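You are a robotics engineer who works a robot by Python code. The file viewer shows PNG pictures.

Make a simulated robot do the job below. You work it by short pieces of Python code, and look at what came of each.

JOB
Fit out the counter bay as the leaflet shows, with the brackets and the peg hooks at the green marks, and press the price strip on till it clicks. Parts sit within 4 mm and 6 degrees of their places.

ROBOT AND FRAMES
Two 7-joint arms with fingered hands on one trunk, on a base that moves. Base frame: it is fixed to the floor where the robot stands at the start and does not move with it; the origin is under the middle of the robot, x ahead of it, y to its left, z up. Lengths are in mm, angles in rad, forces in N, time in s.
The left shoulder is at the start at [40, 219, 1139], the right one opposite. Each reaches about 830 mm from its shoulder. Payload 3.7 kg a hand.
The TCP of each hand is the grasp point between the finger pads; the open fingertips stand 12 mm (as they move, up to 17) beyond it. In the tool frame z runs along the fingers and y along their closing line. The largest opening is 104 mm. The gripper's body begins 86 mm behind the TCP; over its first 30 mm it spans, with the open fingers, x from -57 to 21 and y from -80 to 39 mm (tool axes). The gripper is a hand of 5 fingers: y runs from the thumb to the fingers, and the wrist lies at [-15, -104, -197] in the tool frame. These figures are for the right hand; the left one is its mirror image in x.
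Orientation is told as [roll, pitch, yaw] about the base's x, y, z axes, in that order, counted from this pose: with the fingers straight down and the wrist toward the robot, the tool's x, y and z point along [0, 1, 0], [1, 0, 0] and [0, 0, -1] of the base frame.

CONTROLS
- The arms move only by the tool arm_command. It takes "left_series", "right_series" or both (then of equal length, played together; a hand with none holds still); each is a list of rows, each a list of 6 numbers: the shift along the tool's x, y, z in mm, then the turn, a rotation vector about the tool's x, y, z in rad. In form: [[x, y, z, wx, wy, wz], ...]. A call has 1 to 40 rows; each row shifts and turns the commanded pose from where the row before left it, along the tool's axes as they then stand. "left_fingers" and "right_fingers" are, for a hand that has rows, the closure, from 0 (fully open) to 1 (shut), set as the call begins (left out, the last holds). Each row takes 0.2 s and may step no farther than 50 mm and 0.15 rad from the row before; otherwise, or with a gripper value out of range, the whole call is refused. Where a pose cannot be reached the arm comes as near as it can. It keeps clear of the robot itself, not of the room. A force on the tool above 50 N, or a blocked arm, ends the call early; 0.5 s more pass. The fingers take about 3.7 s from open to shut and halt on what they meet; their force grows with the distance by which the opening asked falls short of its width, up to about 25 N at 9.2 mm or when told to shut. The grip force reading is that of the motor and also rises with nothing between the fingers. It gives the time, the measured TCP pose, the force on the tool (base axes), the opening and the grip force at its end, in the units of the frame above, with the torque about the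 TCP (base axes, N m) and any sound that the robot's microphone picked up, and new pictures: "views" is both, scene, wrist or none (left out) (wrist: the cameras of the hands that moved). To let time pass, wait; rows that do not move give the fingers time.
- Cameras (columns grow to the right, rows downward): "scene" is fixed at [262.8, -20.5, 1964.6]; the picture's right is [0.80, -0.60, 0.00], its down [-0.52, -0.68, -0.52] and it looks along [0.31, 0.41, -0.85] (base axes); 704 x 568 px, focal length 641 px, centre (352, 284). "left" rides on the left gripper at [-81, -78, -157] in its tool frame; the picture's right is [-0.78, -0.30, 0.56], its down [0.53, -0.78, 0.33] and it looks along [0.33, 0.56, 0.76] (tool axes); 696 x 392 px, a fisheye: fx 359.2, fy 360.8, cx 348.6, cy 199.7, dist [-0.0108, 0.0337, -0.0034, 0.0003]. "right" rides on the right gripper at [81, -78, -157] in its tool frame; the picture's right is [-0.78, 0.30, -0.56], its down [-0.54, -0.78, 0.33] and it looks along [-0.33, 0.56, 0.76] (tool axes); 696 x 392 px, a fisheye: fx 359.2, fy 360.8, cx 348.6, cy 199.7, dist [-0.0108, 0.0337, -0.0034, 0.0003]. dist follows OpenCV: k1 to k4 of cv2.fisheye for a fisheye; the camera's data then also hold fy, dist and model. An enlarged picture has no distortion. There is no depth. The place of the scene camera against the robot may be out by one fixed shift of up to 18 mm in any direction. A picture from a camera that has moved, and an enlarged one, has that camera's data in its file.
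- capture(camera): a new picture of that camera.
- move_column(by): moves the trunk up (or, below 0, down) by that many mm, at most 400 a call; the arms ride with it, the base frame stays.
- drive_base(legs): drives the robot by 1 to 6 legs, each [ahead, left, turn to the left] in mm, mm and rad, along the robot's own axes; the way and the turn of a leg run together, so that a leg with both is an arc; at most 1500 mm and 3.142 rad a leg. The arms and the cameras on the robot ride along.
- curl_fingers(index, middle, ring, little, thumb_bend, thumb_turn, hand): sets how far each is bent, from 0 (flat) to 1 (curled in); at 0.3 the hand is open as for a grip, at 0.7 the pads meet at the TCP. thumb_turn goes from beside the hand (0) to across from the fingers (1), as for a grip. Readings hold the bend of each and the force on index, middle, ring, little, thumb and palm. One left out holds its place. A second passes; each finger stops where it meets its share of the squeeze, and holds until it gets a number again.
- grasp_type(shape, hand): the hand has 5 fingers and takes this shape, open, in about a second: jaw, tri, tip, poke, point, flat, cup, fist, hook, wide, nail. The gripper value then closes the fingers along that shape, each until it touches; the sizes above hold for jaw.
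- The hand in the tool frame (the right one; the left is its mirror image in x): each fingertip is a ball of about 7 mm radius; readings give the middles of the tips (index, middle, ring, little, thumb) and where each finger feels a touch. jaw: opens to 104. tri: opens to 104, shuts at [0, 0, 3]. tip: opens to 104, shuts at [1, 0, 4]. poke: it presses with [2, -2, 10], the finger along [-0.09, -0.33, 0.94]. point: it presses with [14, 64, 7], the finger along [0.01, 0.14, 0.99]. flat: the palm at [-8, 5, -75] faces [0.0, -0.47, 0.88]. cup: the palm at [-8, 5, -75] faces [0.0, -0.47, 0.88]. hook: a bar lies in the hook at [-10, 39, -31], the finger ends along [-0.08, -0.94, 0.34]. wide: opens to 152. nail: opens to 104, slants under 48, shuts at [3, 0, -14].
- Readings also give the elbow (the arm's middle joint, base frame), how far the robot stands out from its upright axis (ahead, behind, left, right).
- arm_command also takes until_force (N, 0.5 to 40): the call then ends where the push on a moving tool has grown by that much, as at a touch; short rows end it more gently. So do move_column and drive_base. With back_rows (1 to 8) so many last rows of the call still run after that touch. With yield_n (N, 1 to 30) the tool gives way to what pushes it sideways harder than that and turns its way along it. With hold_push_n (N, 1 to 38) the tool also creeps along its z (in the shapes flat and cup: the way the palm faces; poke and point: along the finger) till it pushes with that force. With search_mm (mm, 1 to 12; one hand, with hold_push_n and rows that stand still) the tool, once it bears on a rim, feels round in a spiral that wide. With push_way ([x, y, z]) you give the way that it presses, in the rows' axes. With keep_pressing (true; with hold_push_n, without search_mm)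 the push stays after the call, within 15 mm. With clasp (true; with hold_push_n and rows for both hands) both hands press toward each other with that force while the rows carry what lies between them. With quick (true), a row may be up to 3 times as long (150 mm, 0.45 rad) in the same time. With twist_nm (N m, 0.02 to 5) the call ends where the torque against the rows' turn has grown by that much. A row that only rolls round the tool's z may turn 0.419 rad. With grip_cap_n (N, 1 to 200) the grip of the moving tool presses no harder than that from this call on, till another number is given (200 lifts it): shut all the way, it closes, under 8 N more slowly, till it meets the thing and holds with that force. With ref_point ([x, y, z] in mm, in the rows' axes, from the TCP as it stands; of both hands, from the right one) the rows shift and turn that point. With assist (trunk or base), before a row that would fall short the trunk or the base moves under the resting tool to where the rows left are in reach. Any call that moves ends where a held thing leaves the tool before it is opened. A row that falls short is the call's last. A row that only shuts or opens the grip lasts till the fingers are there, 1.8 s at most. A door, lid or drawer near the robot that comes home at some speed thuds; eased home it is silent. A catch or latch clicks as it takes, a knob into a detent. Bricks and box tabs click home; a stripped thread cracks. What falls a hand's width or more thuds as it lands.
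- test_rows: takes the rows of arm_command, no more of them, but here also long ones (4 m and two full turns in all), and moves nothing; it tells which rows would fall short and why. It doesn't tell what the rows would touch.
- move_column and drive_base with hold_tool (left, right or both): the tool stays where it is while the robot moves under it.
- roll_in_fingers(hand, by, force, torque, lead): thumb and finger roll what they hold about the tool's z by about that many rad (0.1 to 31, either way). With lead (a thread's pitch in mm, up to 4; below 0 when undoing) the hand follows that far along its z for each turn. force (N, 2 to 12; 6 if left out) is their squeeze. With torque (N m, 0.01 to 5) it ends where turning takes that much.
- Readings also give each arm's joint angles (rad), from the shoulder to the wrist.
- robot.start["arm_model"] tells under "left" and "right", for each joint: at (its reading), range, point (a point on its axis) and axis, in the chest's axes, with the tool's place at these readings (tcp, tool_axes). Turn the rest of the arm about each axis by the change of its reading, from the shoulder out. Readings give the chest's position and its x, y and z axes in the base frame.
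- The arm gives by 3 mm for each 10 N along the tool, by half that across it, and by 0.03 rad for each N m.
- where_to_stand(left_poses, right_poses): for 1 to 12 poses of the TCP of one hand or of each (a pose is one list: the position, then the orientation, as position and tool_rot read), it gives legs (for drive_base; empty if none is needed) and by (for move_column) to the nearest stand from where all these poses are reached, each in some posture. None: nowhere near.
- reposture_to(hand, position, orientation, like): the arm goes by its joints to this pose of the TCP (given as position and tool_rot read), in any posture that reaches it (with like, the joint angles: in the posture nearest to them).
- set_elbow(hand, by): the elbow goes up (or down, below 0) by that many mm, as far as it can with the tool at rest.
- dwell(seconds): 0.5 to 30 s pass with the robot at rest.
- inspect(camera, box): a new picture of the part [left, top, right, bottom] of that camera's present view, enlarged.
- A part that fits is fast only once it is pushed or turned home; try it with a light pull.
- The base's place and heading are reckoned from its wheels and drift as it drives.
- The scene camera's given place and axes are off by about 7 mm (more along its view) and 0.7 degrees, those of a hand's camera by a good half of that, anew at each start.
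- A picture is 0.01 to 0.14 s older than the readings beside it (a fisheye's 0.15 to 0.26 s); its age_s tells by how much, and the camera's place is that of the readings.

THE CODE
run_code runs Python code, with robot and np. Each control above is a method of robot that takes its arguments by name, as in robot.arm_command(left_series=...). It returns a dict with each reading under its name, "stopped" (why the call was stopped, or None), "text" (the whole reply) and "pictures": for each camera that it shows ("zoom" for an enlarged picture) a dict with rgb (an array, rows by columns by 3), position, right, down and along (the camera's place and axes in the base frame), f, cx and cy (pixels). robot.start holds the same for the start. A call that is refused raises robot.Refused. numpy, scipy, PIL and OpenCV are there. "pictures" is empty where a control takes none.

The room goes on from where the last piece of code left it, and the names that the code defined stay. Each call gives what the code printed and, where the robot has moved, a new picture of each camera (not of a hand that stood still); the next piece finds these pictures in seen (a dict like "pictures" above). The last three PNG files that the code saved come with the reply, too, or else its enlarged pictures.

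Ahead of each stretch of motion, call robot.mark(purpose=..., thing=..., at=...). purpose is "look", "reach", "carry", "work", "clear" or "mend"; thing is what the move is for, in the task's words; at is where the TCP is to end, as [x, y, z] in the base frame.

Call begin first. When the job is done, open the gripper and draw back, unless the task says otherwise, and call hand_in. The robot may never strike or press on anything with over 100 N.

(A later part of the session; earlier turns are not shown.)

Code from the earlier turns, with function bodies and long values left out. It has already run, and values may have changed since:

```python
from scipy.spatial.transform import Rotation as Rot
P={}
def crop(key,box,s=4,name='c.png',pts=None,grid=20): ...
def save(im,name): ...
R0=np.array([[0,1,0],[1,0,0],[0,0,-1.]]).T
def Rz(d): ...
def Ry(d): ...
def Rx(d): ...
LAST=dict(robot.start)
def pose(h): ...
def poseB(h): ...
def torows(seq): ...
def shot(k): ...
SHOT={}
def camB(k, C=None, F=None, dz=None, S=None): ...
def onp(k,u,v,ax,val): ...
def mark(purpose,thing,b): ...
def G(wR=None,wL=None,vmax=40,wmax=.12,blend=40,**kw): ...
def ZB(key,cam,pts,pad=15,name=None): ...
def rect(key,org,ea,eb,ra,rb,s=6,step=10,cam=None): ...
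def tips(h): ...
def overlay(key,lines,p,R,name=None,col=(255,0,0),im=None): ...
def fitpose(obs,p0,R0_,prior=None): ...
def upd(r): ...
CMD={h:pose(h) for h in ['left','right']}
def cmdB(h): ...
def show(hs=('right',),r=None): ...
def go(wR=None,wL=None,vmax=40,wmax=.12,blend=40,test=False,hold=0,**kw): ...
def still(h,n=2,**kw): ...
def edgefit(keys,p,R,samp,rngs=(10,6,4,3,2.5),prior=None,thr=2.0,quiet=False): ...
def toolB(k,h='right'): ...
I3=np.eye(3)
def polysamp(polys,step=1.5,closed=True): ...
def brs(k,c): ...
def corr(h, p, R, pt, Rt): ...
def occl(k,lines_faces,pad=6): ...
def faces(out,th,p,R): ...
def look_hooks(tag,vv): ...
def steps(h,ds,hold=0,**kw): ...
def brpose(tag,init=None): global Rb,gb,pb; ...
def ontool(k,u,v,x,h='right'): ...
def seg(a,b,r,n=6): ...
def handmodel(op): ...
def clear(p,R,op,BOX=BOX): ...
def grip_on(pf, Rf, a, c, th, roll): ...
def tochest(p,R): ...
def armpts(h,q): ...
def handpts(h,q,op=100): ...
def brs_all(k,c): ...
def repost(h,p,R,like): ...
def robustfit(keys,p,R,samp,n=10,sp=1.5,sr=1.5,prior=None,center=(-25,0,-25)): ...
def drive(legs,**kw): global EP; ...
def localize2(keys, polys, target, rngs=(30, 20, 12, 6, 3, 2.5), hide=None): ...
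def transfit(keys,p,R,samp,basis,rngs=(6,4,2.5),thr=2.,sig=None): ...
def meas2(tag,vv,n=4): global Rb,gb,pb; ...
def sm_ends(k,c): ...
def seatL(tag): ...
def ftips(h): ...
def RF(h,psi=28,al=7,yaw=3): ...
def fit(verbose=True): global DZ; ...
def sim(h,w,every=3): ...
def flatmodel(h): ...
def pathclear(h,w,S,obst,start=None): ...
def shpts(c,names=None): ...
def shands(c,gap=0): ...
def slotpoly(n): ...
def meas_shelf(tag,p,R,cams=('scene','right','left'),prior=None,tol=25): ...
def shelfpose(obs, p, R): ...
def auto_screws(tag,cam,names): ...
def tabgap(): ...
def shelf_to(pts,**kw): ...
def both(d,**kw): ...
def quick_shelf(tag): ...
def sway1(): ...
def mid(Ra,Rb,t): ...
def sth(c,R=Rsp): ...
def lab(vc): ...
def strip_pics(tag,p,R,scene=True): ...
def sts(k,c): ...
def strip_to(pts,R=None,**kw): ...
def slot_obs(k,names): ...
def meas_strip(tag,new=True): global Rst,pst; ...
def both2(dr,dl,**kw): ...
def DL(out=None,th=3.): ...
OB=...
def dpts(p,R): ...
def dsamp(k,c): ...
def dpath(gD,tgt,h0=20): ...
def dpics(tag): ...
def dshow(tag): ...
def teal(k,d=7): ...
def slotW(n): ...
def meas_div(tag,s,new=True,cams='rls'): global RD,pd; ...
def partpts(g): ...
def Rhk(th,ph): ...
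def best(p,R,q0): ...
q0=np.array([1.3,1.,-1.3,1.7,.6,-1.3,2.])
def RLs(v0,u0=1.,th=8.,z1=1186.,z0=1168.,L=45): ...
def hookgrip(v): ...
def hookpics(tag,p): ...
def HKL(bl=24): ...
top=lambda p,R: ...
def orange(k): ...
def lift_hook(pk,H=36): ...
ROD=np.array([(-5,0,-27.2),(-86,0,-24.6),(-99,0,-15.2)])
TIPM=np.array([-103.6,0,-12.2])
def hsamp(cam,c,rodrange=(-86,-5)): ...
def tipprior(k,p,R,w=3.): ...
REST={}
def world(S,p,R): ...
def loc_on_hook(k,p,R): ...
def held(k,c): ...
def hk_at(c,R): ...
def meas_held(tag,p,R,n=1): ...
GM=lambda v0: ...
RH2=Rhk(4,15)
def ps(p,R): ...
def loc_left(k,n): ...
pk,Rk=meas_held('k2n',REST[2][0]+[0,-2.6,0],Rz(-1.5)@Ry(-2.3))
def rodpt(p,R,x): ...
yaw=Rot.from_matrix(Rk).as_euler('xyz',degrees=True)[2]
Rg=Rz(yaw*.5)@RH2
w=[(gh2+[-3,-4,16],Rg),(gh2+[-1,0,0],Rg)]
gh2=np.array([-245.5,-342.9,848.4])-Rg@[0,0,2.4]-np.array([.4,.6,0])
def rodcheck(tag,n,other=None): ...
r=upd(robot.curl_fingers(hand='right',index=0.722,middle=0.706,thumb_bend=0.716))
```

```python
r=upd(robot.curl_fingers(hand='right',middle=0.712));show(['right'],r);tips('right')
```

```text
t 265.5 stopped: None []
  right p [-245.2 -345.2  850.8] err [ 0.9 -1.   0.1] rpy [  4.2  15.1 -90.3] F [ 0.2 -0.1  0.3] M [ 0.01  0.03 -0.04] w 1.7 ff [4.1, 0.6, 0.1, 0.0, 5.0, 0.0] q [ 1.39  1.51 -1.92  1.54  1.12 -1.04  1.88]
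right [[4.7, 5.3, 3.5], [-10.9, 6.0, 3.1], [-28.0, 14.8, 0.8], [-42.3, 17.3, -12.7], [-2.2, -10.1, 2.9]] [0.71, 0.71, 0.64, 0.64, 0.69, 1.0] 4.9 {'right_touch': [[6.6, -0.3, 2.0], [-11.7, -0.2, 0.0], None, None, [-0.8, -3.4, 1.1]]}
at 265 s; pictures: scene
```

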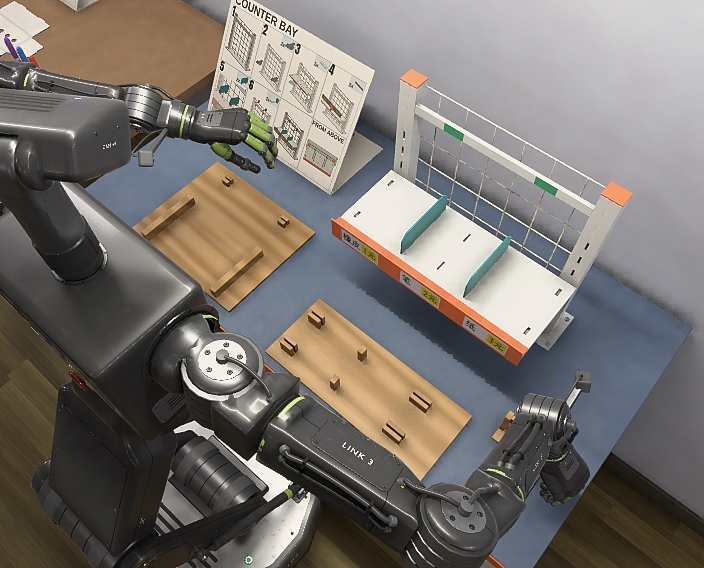

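```python
rodcheck('k2q',2,1);print(r['text'])
```

```text
rod in tool at x=0 (right cam) [ 0.   -1.79  3.86] TCP [-247.5 -345.3  851.4]
time_s: 265.5
left_position: [623.8, 696.9, 1080.6]
left_tool_rot: [-0.007, -0.609, -0.759]
left_wrist_force: [0.9, 0.7, -0.5]
left_mean force: [-0.08, 0.2, 0.08]
left_torque: [0.03, -0.01, 0.01]
left_width: 19.0
left_finger_force: 0.1
left_shape: jaw
left_bend: [0.62, 0.63, 0.63, 0.63, 0.63, 1.0]
left_finger forces: [0.0, 0.0, 0.1, 0.0, 0.0, 0.1]
left_fingertips: [[-4.6, 16.9, 3.8], [11.0, 15.1, 3.6], [28.3, 17.4, -0.2], [42.0, 18.6, -12.2], [0.7, -17.0, 3.5]]
left_joint angles: [1.337, 1.292, -1.496, 2.363, 1.011, -0.278, 0.435]
left_elbow: [286.0, 1059.1, 1202.1]
right_position: [716.9, 6.2, 848.1]
right_tool_rot: [0.074, 0.263, -1.385]
right_wrist_force: [1.0, 0.2, 0.3]
right_mean force: [0.23, -0.01, 0.28]
right_torque: [0.0, 0.03, -0.04]
right_width: 1.7
right_finger_force: 4.9
right_shape: fingers
right_bend: [0.71, 0.71, 0.64, 0.64, 0.69, 1.0]
right_finger forces: [4.1, 0.6, 0.1, 0.0, 5.0, 0.0]
right_fingertips: [[4.7, 5.3, 3.5], [-10.9, 6.0, 3.1], [-28.0, 14.8, 0.8], [-42.3, 17.3, -12.7], [-2.2, -10.1, 2.9]]
right_touch: [[6.6, -0.3, 2.0], [-11.7, -0.2, 0.0], -, -, [-0.8, -3.4, 1.1]]
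right_joint angles: [1.388, 1.506, -1.918, 1.545, 1.117, -1.045, 1.885]
right_elbow: [424.1, 10.4, 1213.9]
trunk travel left (down, up): [-464.0, 7.0]
robot x, y, heading: [248.6, 521.4, 0.195]
stands out: [456.0, 295.0, 582.0, 659.0]
chest position: [248.0, 520.0, 1226.8]
chest axes: [[0.9812, 0.1931, -0.0012], [-0.1931, 0.9812, 0.001], [0.0014, -0.0007, 1.0]]
at 265 s; pictures: a.png, b.png
```

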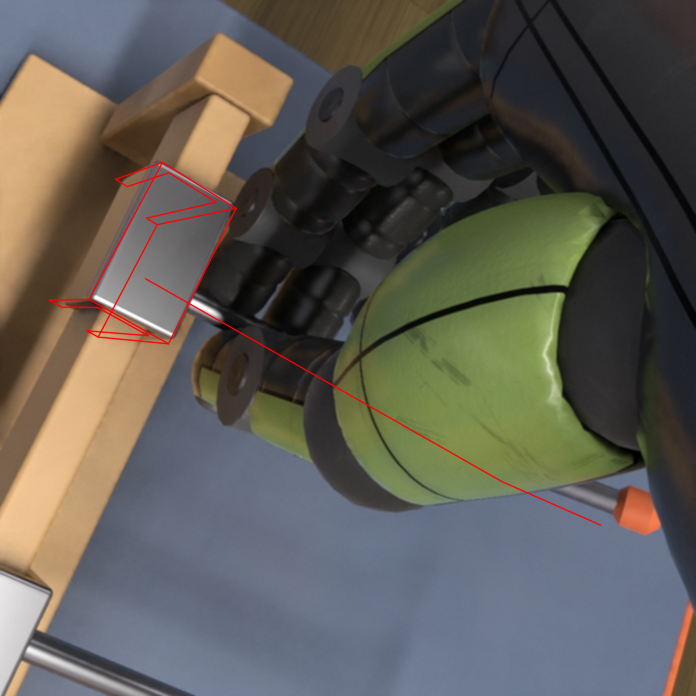

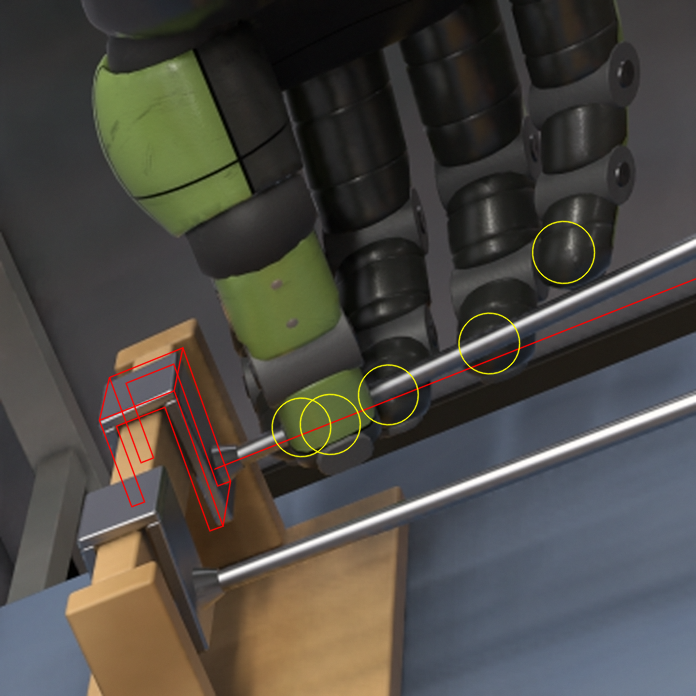

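```python
def incam(k,p,R):
    c=camB(k);A=np.stack([c['right'],c['down'],c['along']]);return A@(p-c['position']),A@R
def rawdir(k,X):
    # direction in the tool frame, free of the readings' noise
    c=camB(k);tp,tR=toolB(k);d=(X-c['position'])@tR;return d/np.linalg.norm(d)
for k,p_,R_ in [('dlr2',[-284.65,-99.11,853.16],[-0.72,-0.07,88.92]),('dhr2',[-81.43,-66.67,1013.85],[-0.01,-0.57,0.23]),('dh3r2',[-78.92,-69.34,1006.42],[0.23,-0.43,0.2])]:
    R_=Rot.from_euler('xyz',R_,degrees=True).as_matrix();p_=np.array(p_);d=p_-camB(k)['position']
    p_=transfit([k],p_,R_,dsamp,np.linalg.svd(d[None])[2][1:],rngs=(5,3,2.5));print(k,(rawdir(k,p_+R_@[45,1.5,25])*190).round(2))
r=upd(robot.dwell(seconds=1.5));show(['right'],r);tips('right')
rodcheck('k2s',2,1)
print(orange('k2ql'),orange('k2sl'))
```

```text
dlr2 [-36.45  72.64 171.74]
dhr2 [-36.94  72.37 171.75]
dh3r2 [-36.66  72.22 171.87]
t 267.0 stopped: None []
  right p [-245.3 -345.1  851. ] err [ 0.8 -1.   0.3] rpy [  4.   14.9 -90.3] F [-0.2  0.1 -0.2] M [-0.   -0.02  0.03] w 0.2 ff [0.1, 0.0, 0.0, 0.0, 0.1, 0.1] q [ 1.39  1.51 -1.92  1.54  1.12 -1.04  1.88]
right [[6.3, 4.6, 2.2], [-11.2, 5.5, 1.8], [-28.0, 14.8, 0.8], [-42.3, 17.3, -12.7], [-2.0, -5.7, 2.3]] [0.71, 0.71, 0.64, 0.64, 0.71, 1.0] 0.1 {}
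rod in tool at x=0 (right cam) [ 0.   -8.42  6.7 ] TCP [-245.1 -352.4  852.5]
[(array([13.741, 35.557]), np.int32(582)), (array([541.55 , 224.138]), np.int32(867)), (array([561.536, 321.123]), np.int32(1015))] [(array([12.8  , 35.929]), np.int32(567)), (array([542.636, 227.071]), np.int32(867)), (array([561.29, 321.42]), np.int32(1009))]
at 267 s; pictures: scene, a.png, b.png
```

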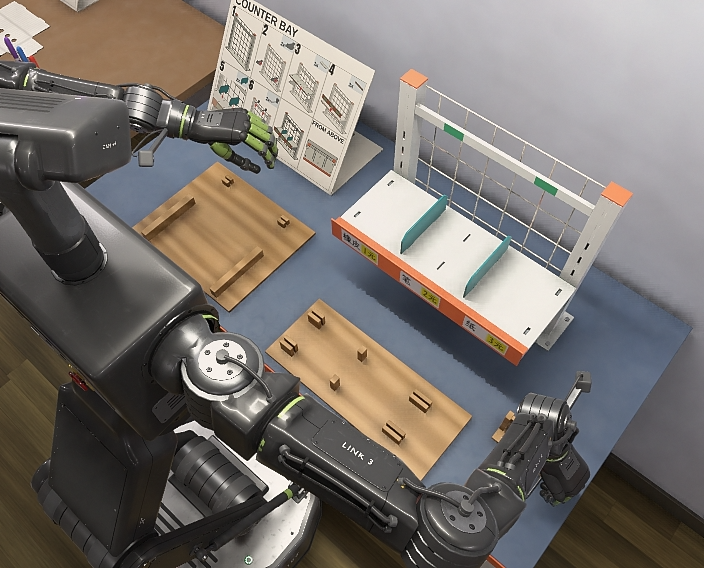

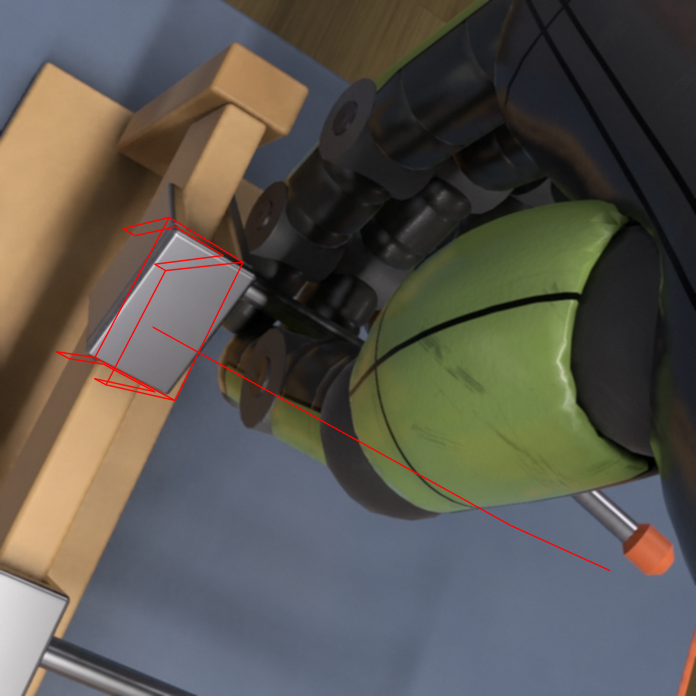

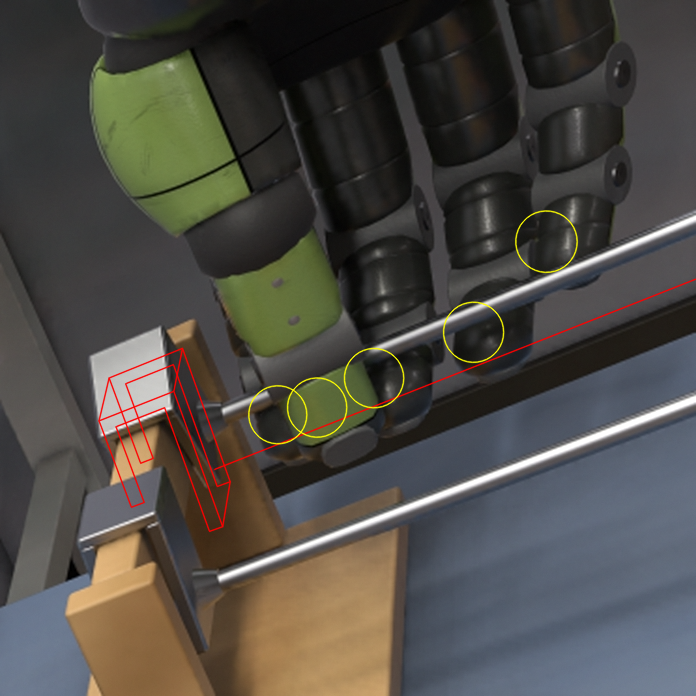

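```python
RF=Ry(-4)@R0;RN=Rhk(20,0)
pr,Rr=cmdB('right')
w=[(pr+[-3,-10,62],Rr),([-222,-340,918],RF),([-221,-340,872],RF),([-221,-340,915],RF),([-283,-352,912],RF),([-283,-352,835],Ry(-4)@RF),([-283,-352,895],RF),([-287,-352,895],RN),([-285,-352,836],RN)]
print([l for l in robot.test_rows(right_series=torows([cmdB('right')]+[(np.array(a,float),b) for a,b in w]))['text'].split('\n') if 'fingertips' not in l]);sim('right',w,4)
for v in (90,-90):
    for th in (0,6,13):
        e,q=best([5,v,1208],Rhk(th,0),q0);print(v,th,e,q.round(2))
crop('k2sr',(60,150,300,420),4,'a.png')
print('table right edge',[onp('scene',*px,2,802).round(0) for px in [(600,462),(650,390),(690,327)]])
```

```text
['every row is in reach']
right 0 [-246. -344.  851.] [ 1.39  1.5  -1.92  1.55  1.11 -1.05  1.89] 0.0 elbow [-528. -288. 1214.]
right 4 [-247. -353.  913.] [ 1.49  1.62 -1.82  1.65  1.11 -1.16  1.68] 0.0 elbow [-563. -291. 1223.]
right 8 [-239. -349.  915.] [ 1.47  1.7  -1.83  1.71  1.03 -0.9   1.3 ] 0.0 elbow [-587. -290. 1225.]
right 12 [-231. -345.  916.] [ 1.44  1.74 -1.84  1.69  1.17 -0.61  0.74] 0.0 elbow [-602. -289. 1228.]
right 16 [-223. -340.  918.] [ 1.5   1.74 -1.9   1.58  1.75 -0.46 -0.22] 0.0 elbow [-602. -289. 1225.]
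right 20 [-268. -349.  911.] [ 1.53  1.86 -1.97  1.62  1.91 -0.46 -0.5 ] 0.0 elbow [-640. -283. 1224.]
right 24 [-283. -352.  892.] [ 1.64  1.9  -2.1   1.62  1.9  -0.42 -0.51] 0.0 elbow [-651. -279. 1213.]
right 28 [-284. -352.  895.] [ 1.77  1.99 -2.19  1.78  1.01 -0.44  0.67] 0.0 elbow [-675. -270. 1195.]
right 32 [-285. -352.  895.] [ 2.11  2.11 -2.37  1.91  0.58 -0.81  1.29] 0.0 elbow [-688. -253. 1139.]
right 36 [-287. -352.  895.] [ 2.34  2.13 -2.52  1.96  0.42 -1.18  1.75] 0.0 elbow [-670. -248. 1107.]
right 40 [-285. -352.  836.] [ 1.84  1.69 -2.57  1.84  0.4  -0.99  2.52] 0.0 elbow [-587. -289. 1205.]
90 0 4.1 [ 2.05 -0.14 -2.45  0.44  1.97 -1.89  1.85]
90 6 0.0 [ 2.06 -0.01 -2.14  0.67  1.68 -1.89  2.06]
90 13 0.0 [ 2.05  0.1  -1.96  0.91  1.5  -1.89  2.25]
-90 0 0.0 [ 2.02  0.34 -1.99  0.72  1.39 -1.89  1.75]
-90 6 0.0 [ 2.01  0.45 -1.86  0.92  1.28 -1.89  1.89]
-90 13 0.0 [ 1.97  0.55 -1.74  1.1   1.16 -1.89  2.02]
table right edge [array([-157., -414.,  802.]), array([  29., -417.,  802.]), array([ 207., -414.,  802.])]
at 267 s; pictures: scene, a.png
```

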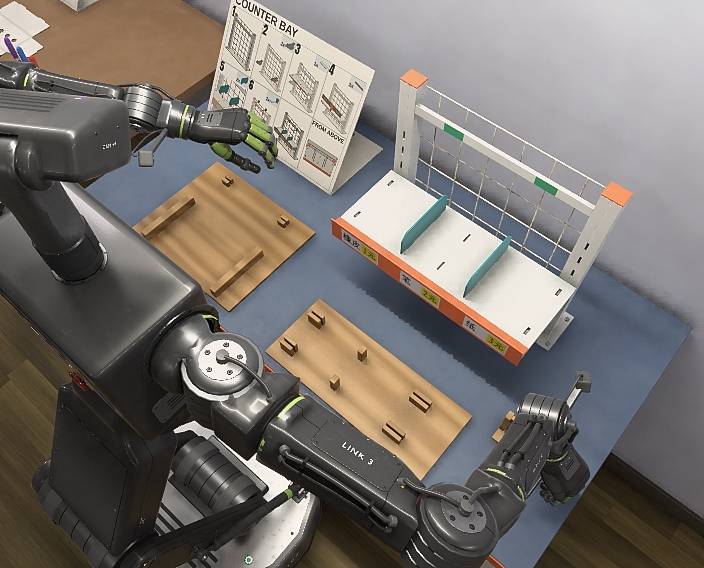

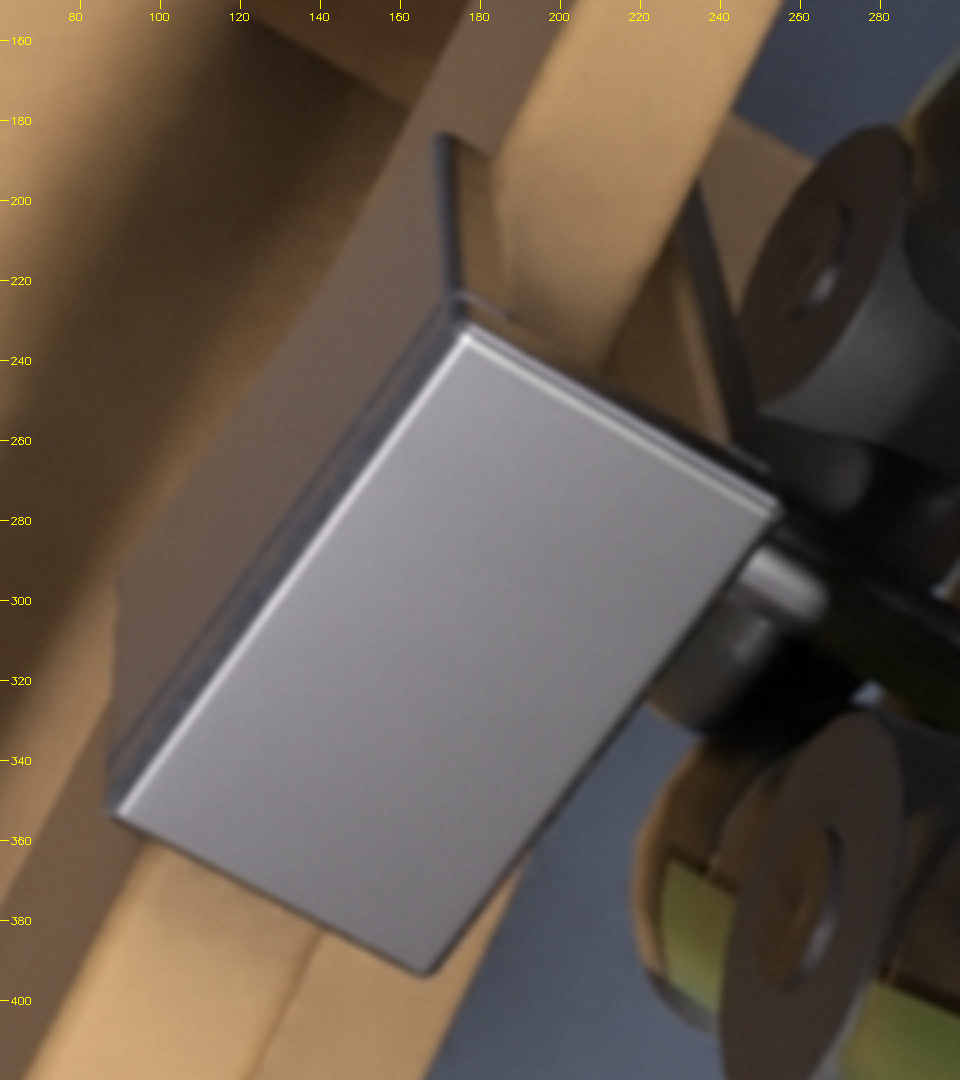

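```python
mark('mend','peg hook',pr+[-3,-10,62])
r=still('right',2,right_fingers=0.82)
r=G([(pr+[-4,-10,62],Rr)],vmax=25)
r=upd(robot.grasp_type(shape='tri',hand='right'));tips('right')
mark('reach','peg hook',[-221,-340,872])
r=G([([-222,-340,905],RF)],wmax=.135,hold=3,right_fingers=0.7,grip_cap_n=10);tips('right')
def hookview(tag,p,n=1):
    hookpics(tag,p);ZB(tag+'r','right',[REST[n][0]+[16,14,0],REST[n][0]+[-105,14,-27],p+[16,-14,0],p+[-105,0,-12],p+[0,-14,-40]],6,'-')
    print(loc_left(tag+'l',n).round(2),loc_on_hook(tag+'r',*REST[n]).round(2))
hookview('k2t',REST[2][0])
for c,nm in zip('rls','abc'): overlay('k2t'+c,HKL(21.4),*REST[2],nm+'.png',im=overlay('k2t'+c,HKL(21.4),*REST[1],col=(0,255,0)))
```

```text
t 267.9 stopped: None []
  right p [-245.3 -345.   851. ] err [ 0.8 -0.9  0.3] rpy [  4.   14.9 -90.3] F [-0.1 -0.1  0.2] M [-0.01 -0.03  0.03] w 16.3 ff [0.1, 0.1, 0.0, 0.1, 0.0, 0.0] q [ 1.39  1.51 -1.92  1.54  1.12 -1.04  1.88]
t 269.1 stopped: None []
  right p [-249.2 -355.   912.8] err [ 0.9 -0.8  0.1] rpy [  4.2  14.9 -90.3] F [ 0.3  0.7 -1.3] M [0.01 0.01 0.  ] w 16.4 ff [0.1, 0.1, 0.0, 0.0, 0.0, 0.0] q [ 1.47  1.6  -1.79  1.61  1.15 -1.22  1.76]
right [[8.7, 57.8, 3.9], [-9.3, 57.8, 3.6], [-25.3, -7.0, -50.2], [-35.8, -8.7, -57.6], [-0.5, -57.7, 2.0]] [0.31, 0.32, 0.93, 0.94, 0.33, 0.98] 0.0 {}
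t 273.8 stopped: None []
  right p [-222.1 -339.9  904.2] err [-0.1  0.1 -0.8] rpy [ 0.2 -3.9 -0.1] F [ 0.6  0.2 -0. ] M [-0.   -0.01  0.  ] w 29.3 ff [0.0, 0.1, 0.0, 0.0, 0.1, 0.0] q [ 1.37  1.71 -1.84  1.54  1.92 -0.41 -0.42]
right [[9.2, 23.6, 4.0], [-9.6, 23.0, 4.0], [-24.8, -6.8, -55.5], [-36.3, -7.9, -60.2], [-0.5, -22.5, 3.4]] [0.58, 0.58, 0.95, 0.96, 0.59, 1.0] 0.0 {}
[-0.61 -0.39  0.84] [-1.32  0.05 -0.48]
at 274 s; pictures: scene, right, a.png, b.png, c.png
```

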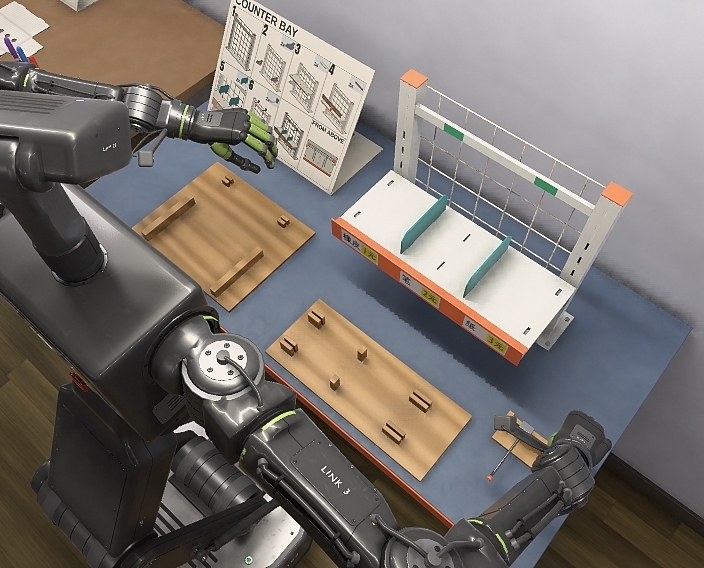

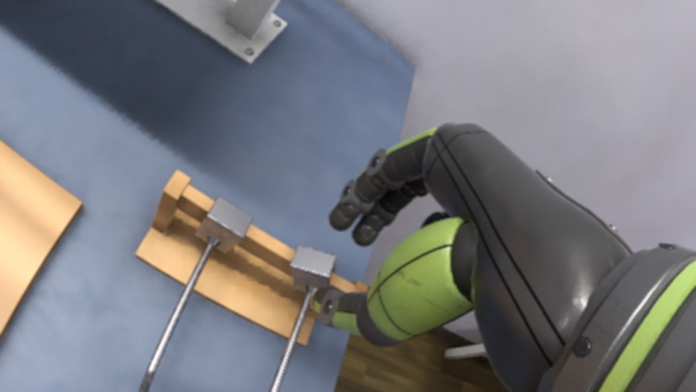

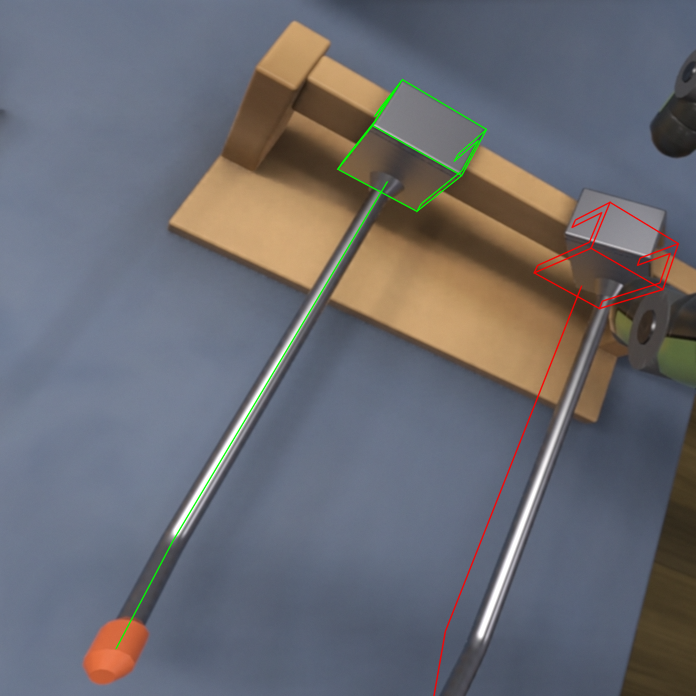

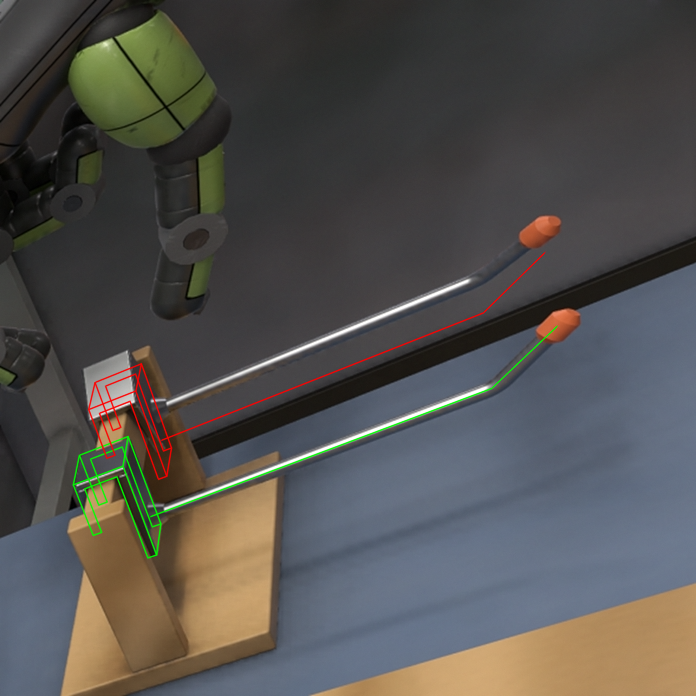

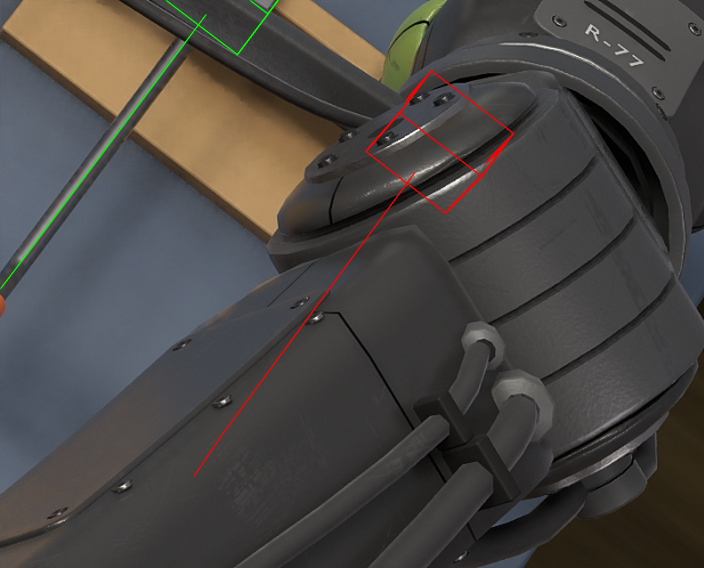

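```python
def free(k,c): return hsamp(P[k]['cam'],c,(-86,-5) if P[k]['cam']!='left' else (0,0))
ot=min(orange('k2tl'),key=lambda a:np.linalg.norm(a[0]-[541,232]))[0]
pk,Rk=fitpose([('k2tr',(14.2,11.8,0),584,189),('k2tr',(14.2,-11.8,0),667,211),('k2tr',(0,-11.8,0),652,256),('k2tr',(0,11.8,0),565,235),('k2tr',(-86,0,-24.6),481,638),('k2tl',TIPM,*ot),('k2tl',(-5,0,-27.2),167,404),('k2tl',(0,-11.8,0),128,352),('k2tl',(14.2,-11.8,0),84,369)],REST[2][0]+[0,0,4],Rx(-22))
pk,Rk=edgefit(['k2tr','k2tl'],pk,Rk,free,rngs=(4,3,2.5),prior=tipprior('k2tl',pk,Rk))
for c,nm in zip('rl','ab'): overlay('k2t'+c,HKL(21.4),pk,Rk,nm+'.png')
Rf=Rx(-11)@Ry(-3)@R0;gf=pk+Rk@[7.1,0,-9.5]-Rf@[0,0.3,3.8];print(gf,cmdB('right')[0])
go([(gf+[0,0,20],Rf),(gf,Rf)],vmax=10,wmax=.06,blend=8,test=2);
```

```text
res [ 0.2 -0.2 -0.2  0.3 -1.6  2.6 -0.3 -0.6  0.4  0.6 -1.   0.9  2.4  0.5 -1.2 -2.2 -3.7  0.2] sd [0.15 0.17 0.28] [0.98 0.27 0.35]
 n [328, 203] med 0.46 p [-227.82 -332.69  881.16] rpy [-33.08  -2.28  -0.05] sd [0.06 0.11 0.08] [0.21 0.12 0.07]
[-220.907 -337.164  877.195] [-222. -340.  905.]
8 rows: ['every row is in reach']
at 274 s; pictures: scene, a.png, b.png
```

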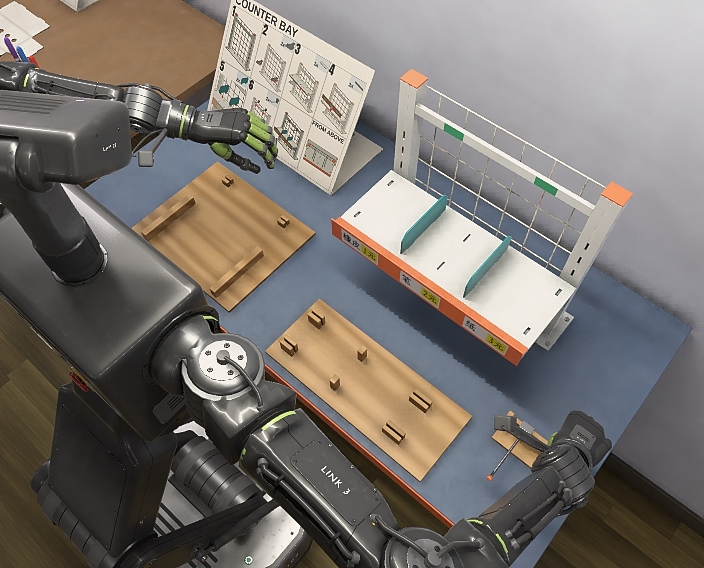

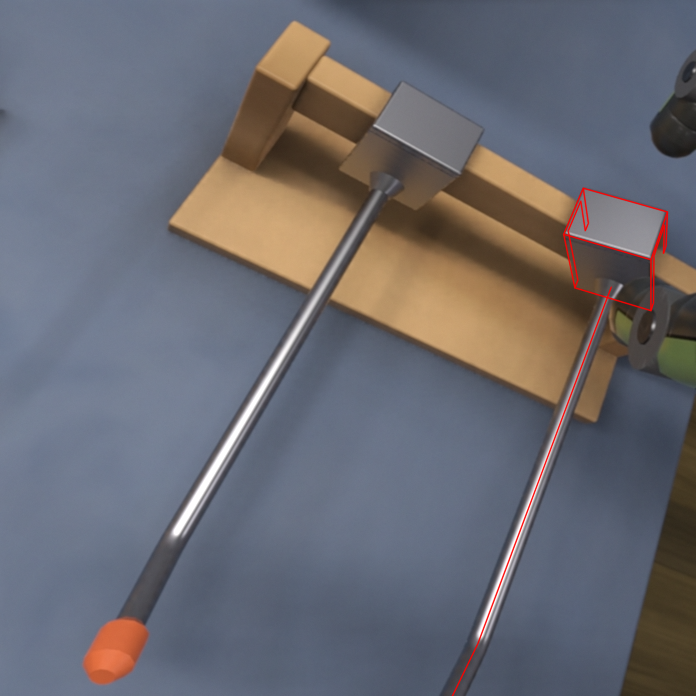

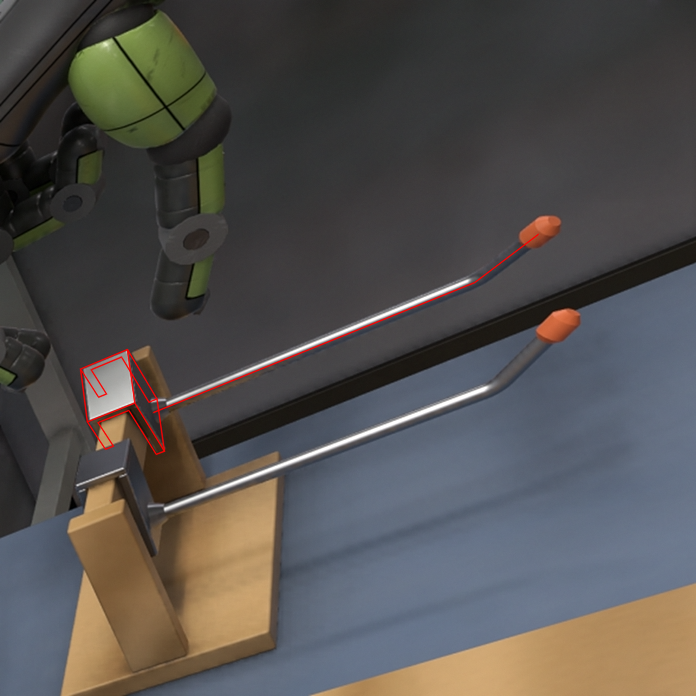

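```python
gf=pk+Rk@[7.1,0,-10.3]-Rf@[0,0.3,3.8]+[.7,0,.6]
r=G([(gf+[0,1,20],Rf),(gf,Rf)],vmax=10,wmax=.06,blend=8,hold=3,right_fingers=0.77);tips('right')
def clipcheck(tag,p0,R0_,n=1):
    hookview(tag,p0,n);c=camB(tag+'r');sh=np.stack([c['right'],c['down'],c['along']],1)@SHOT[shot(tag+'r')][:3];p,R=poseB('right')
    print('tips in hook frame',[((p+sh+R@np.array(LAST['right_fingertips'][i])-p0)@R0_).round(1) for i in (0,1,4)])
    for c,nm in zip('rl','ab'): overlay(tag+c,HKL(21.4),p0,R0_,nm+'.png')
clipcheck('k2u',pk,Rk)
```

```text
t 276.1 stopped: None []
  right p [-219.7 -338.9  876.3] err [ 0.5 -1.3 -0.9] rpy [-11.2  -3.1   0.3] F [-0.2 -0.2 -0.1] M [ 0.04 -0.02  0.03] w 23.3 ff [0.1, 0.1, 0.0, 0.0, 0.0, 0.1] q [ 1.26  1.68 -1.83  1.64  1.14 -0.31  0.26]
right [[8.4, 18.7, 4.0], [-8.8, 18.5, 3.9], [-24.8, -6.8, -55.5], [-36.9, -8.4, -62.0], [0.1, -19.2, 3.8]] [0.61, 0.61, 0.95, 0.97, 0.61, 1.0] 0.0 {}
[-0.71 -0.36  0.77] [-1.    0.86 -0.66]
tips in hook frame [array([25.6,  8. , -8.1]), array([ 25.5,  -8. , -14.4]), array([-12.3,   0.3, -11.6])]
at 276 s; pictures: scene, right, a.png, b.png
```

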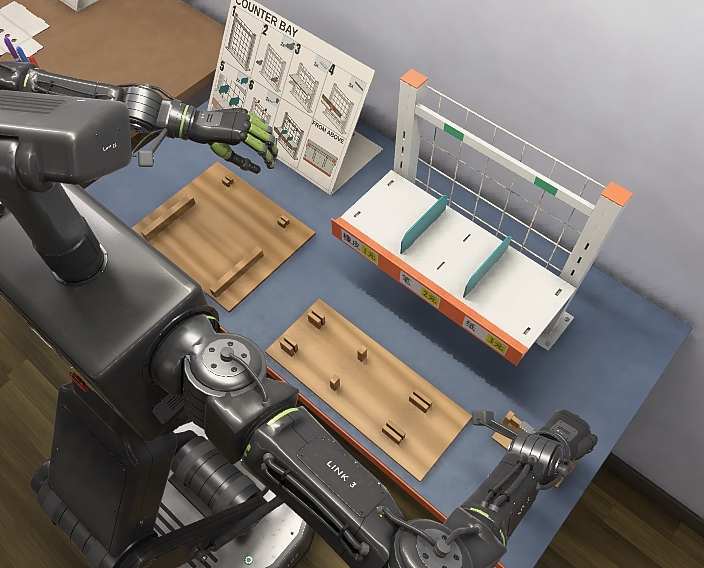

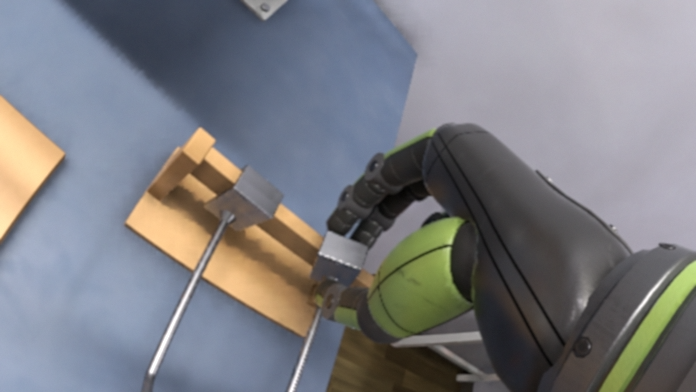

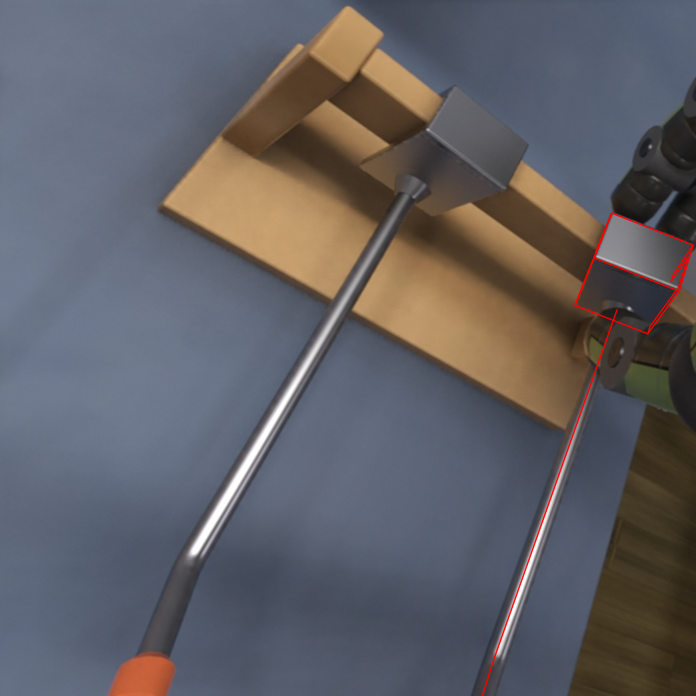

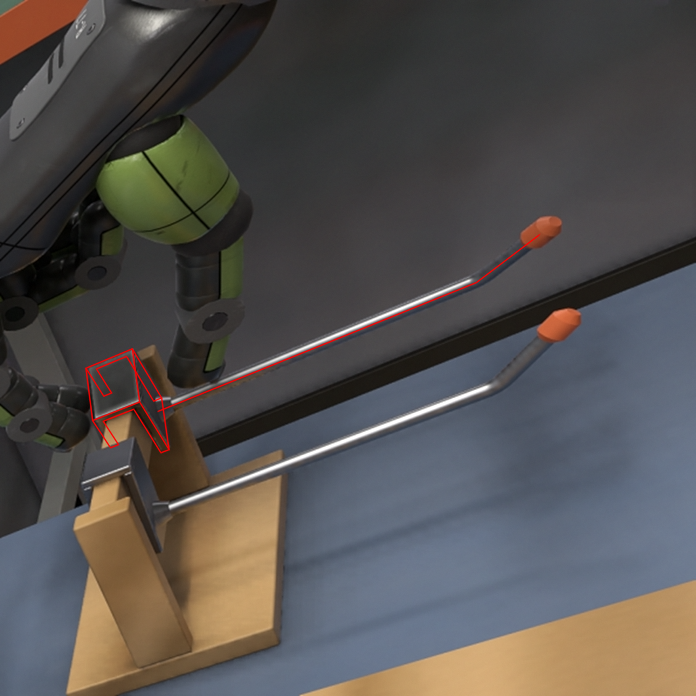

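```python
r=still('right',4,right_fingers=1.0,grip_cap_n=10);tips('right')
mark('carry','peg hook',[-283,-352,835])
r=G([corr('right',pk,Rk,pk+[0,0,6],Ry(1.5)@Rk),corr('right',pk,Rk,pk+[0,0,30],Ry(1.5)@Rk)],vmax=6,wmax=.03,blend=4,hold=3,until_force=5);tips('right')
pk=pk+[0,0,poseB('right')[0][2]-876.5];Rk=Ry(1.5)@Rk
hookview('k2v',pk)
for c,nm in zip('rl','ab'): overlay('k2v'+c,HKL(21.4),pk,Rk,nm+'.png')
```

```text
t 278.1 stopped: None []
  right p [-219.2 -338.7  876. ] err [ 1.  -1.1 -1.2] rpy [-11.2  -3.1   0.3] F [ 1.2  0.2 -0. ] M [-0.03 -0.04 -0.02] w 12.9 ff [5.0, 4.6, 0.0, 0.0, 8.1, 0.0] q [ 1.26  1.68 -1.83  1.64  1.14 -0.31  0.26]
right [[7.7, 14.0, 3.3], [-8.0, 14.0, 4.4], [-24.9, -7.4, -62.2], [-36.5, -6.8, -68.9], [0.0, -10.7, 2.2]] [0.65, 0.65, 1.0, 1.0, 0.66, 1.0] 10.2 {'right_touch': [[7.1, 9.3, 2.9], [-8.1, 9.3, 4.5], None, None, [0.1, -5.9, 2.3]]}
t 280.6 stopped: None []
  right p [-219.6 -337.1  906.9] err [ 0.7  0.5 -0.1] rpy [-10.9  -1.6   0.5] F [ 0.3  0.2 -0.4] M [-0.02  0.   -0.03] w 13.2 ff [4.5, 4.3, 0.1, 0.1, 8.7, 0.1] q [ 1.28  1.71 -1.74  1.68  1.27 -0.44  0.12]
right [[7.9, 12.7, 3.1], [-9.1, 13.3, 2.7], [-24.9, -3.6, -66.2], [-36.5, -6.1, -70.0], [-0.3, -12.2, 1.5]] [0.66, 0.66, 1.0, 1.0, 0.66, 1.0] 10.1 {'right_touch': [[7.5, 9.5, 3.2], [-8.7, 8.2, 2.2], None, None, [-0.3, -5.2, 2.8]]}
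[-0.71 -0.38  0.81] [ 0.06  0.6  -0.15]
at 281 s; pictures: scene, right, a.png, b.png
```

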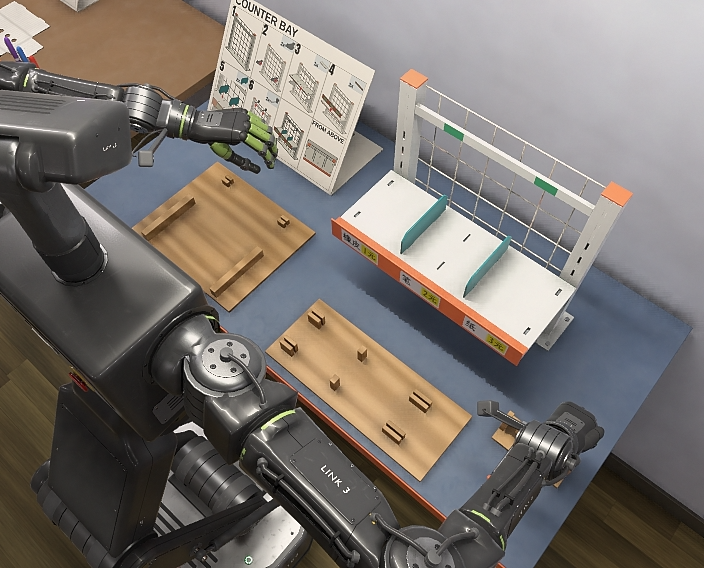

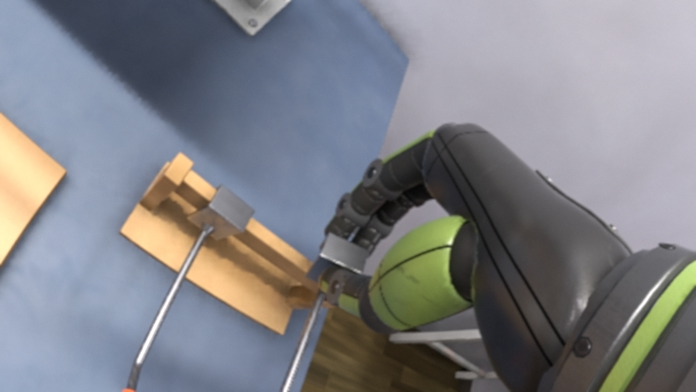

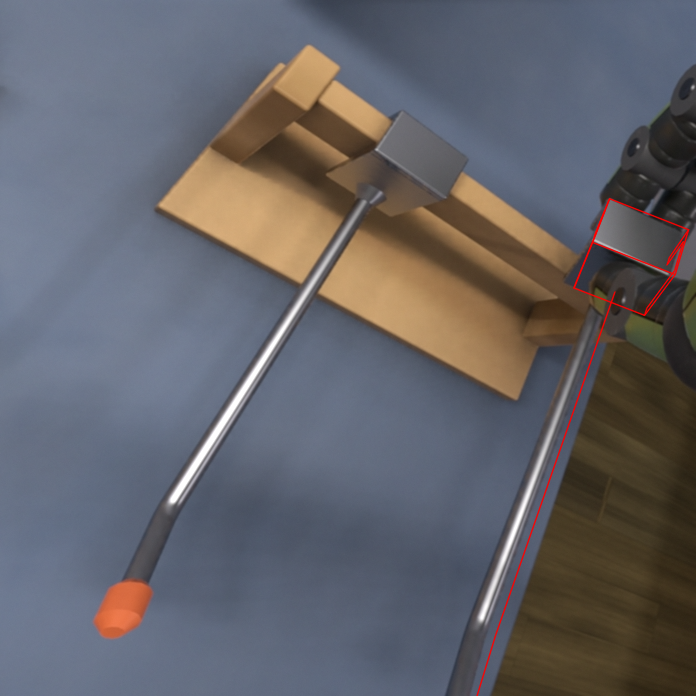

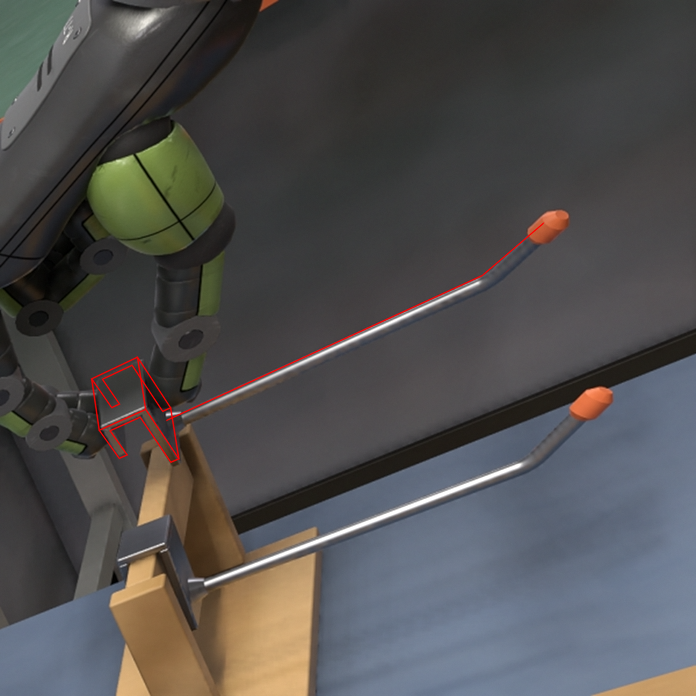

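```python
def heldF(k,c):
    S=hsamp(P[k]['cam'],c,(-86,-22) if P[k]['cam']!='left' else (0,0))
    return S[~((abs(S[:,0])<.1)&(S[:,2]<-3)&(S[:,1]<11))]
ZB('k2vr2','right',[pk+[16,14,0],pk+[16,-14,8],pk+[-108,0,-12],pk+[0,14,-40]],6,'-')
pk,Rk=edgefit(['k2vr2','k2vl'],pk+[0,-.5,-.6],Rx(5)@Rk,heldF,rngs=(8,5,3,2.5),prior=tipprior('k2vl',pk,Rk))
overlay('k2vr2',HKL(21.4),pk,Rk,'a.png')
ZB('k2vl2','left',[pk+[-20,0,-45],pk+[30,0,-45],pk+[30,0,15],pk+[-20,0,15]],2,'b.png')
save(rect('k2vl2',pk+Rk@[0,11.8,0],Rk[:,0],Rk[:,2],(-15,35),(-42,10),s=14,step=5),'c.png')
```

```text
n [140, 138] med 0.46 p [-228.66 -332.09  911.38] rpy [-27.95  -1.75   1.47] sd [0.05 0.09 0.1 ] [0.12 0.1  0.09]
at 281 s; pictures: a.png, b.png, c.png
```

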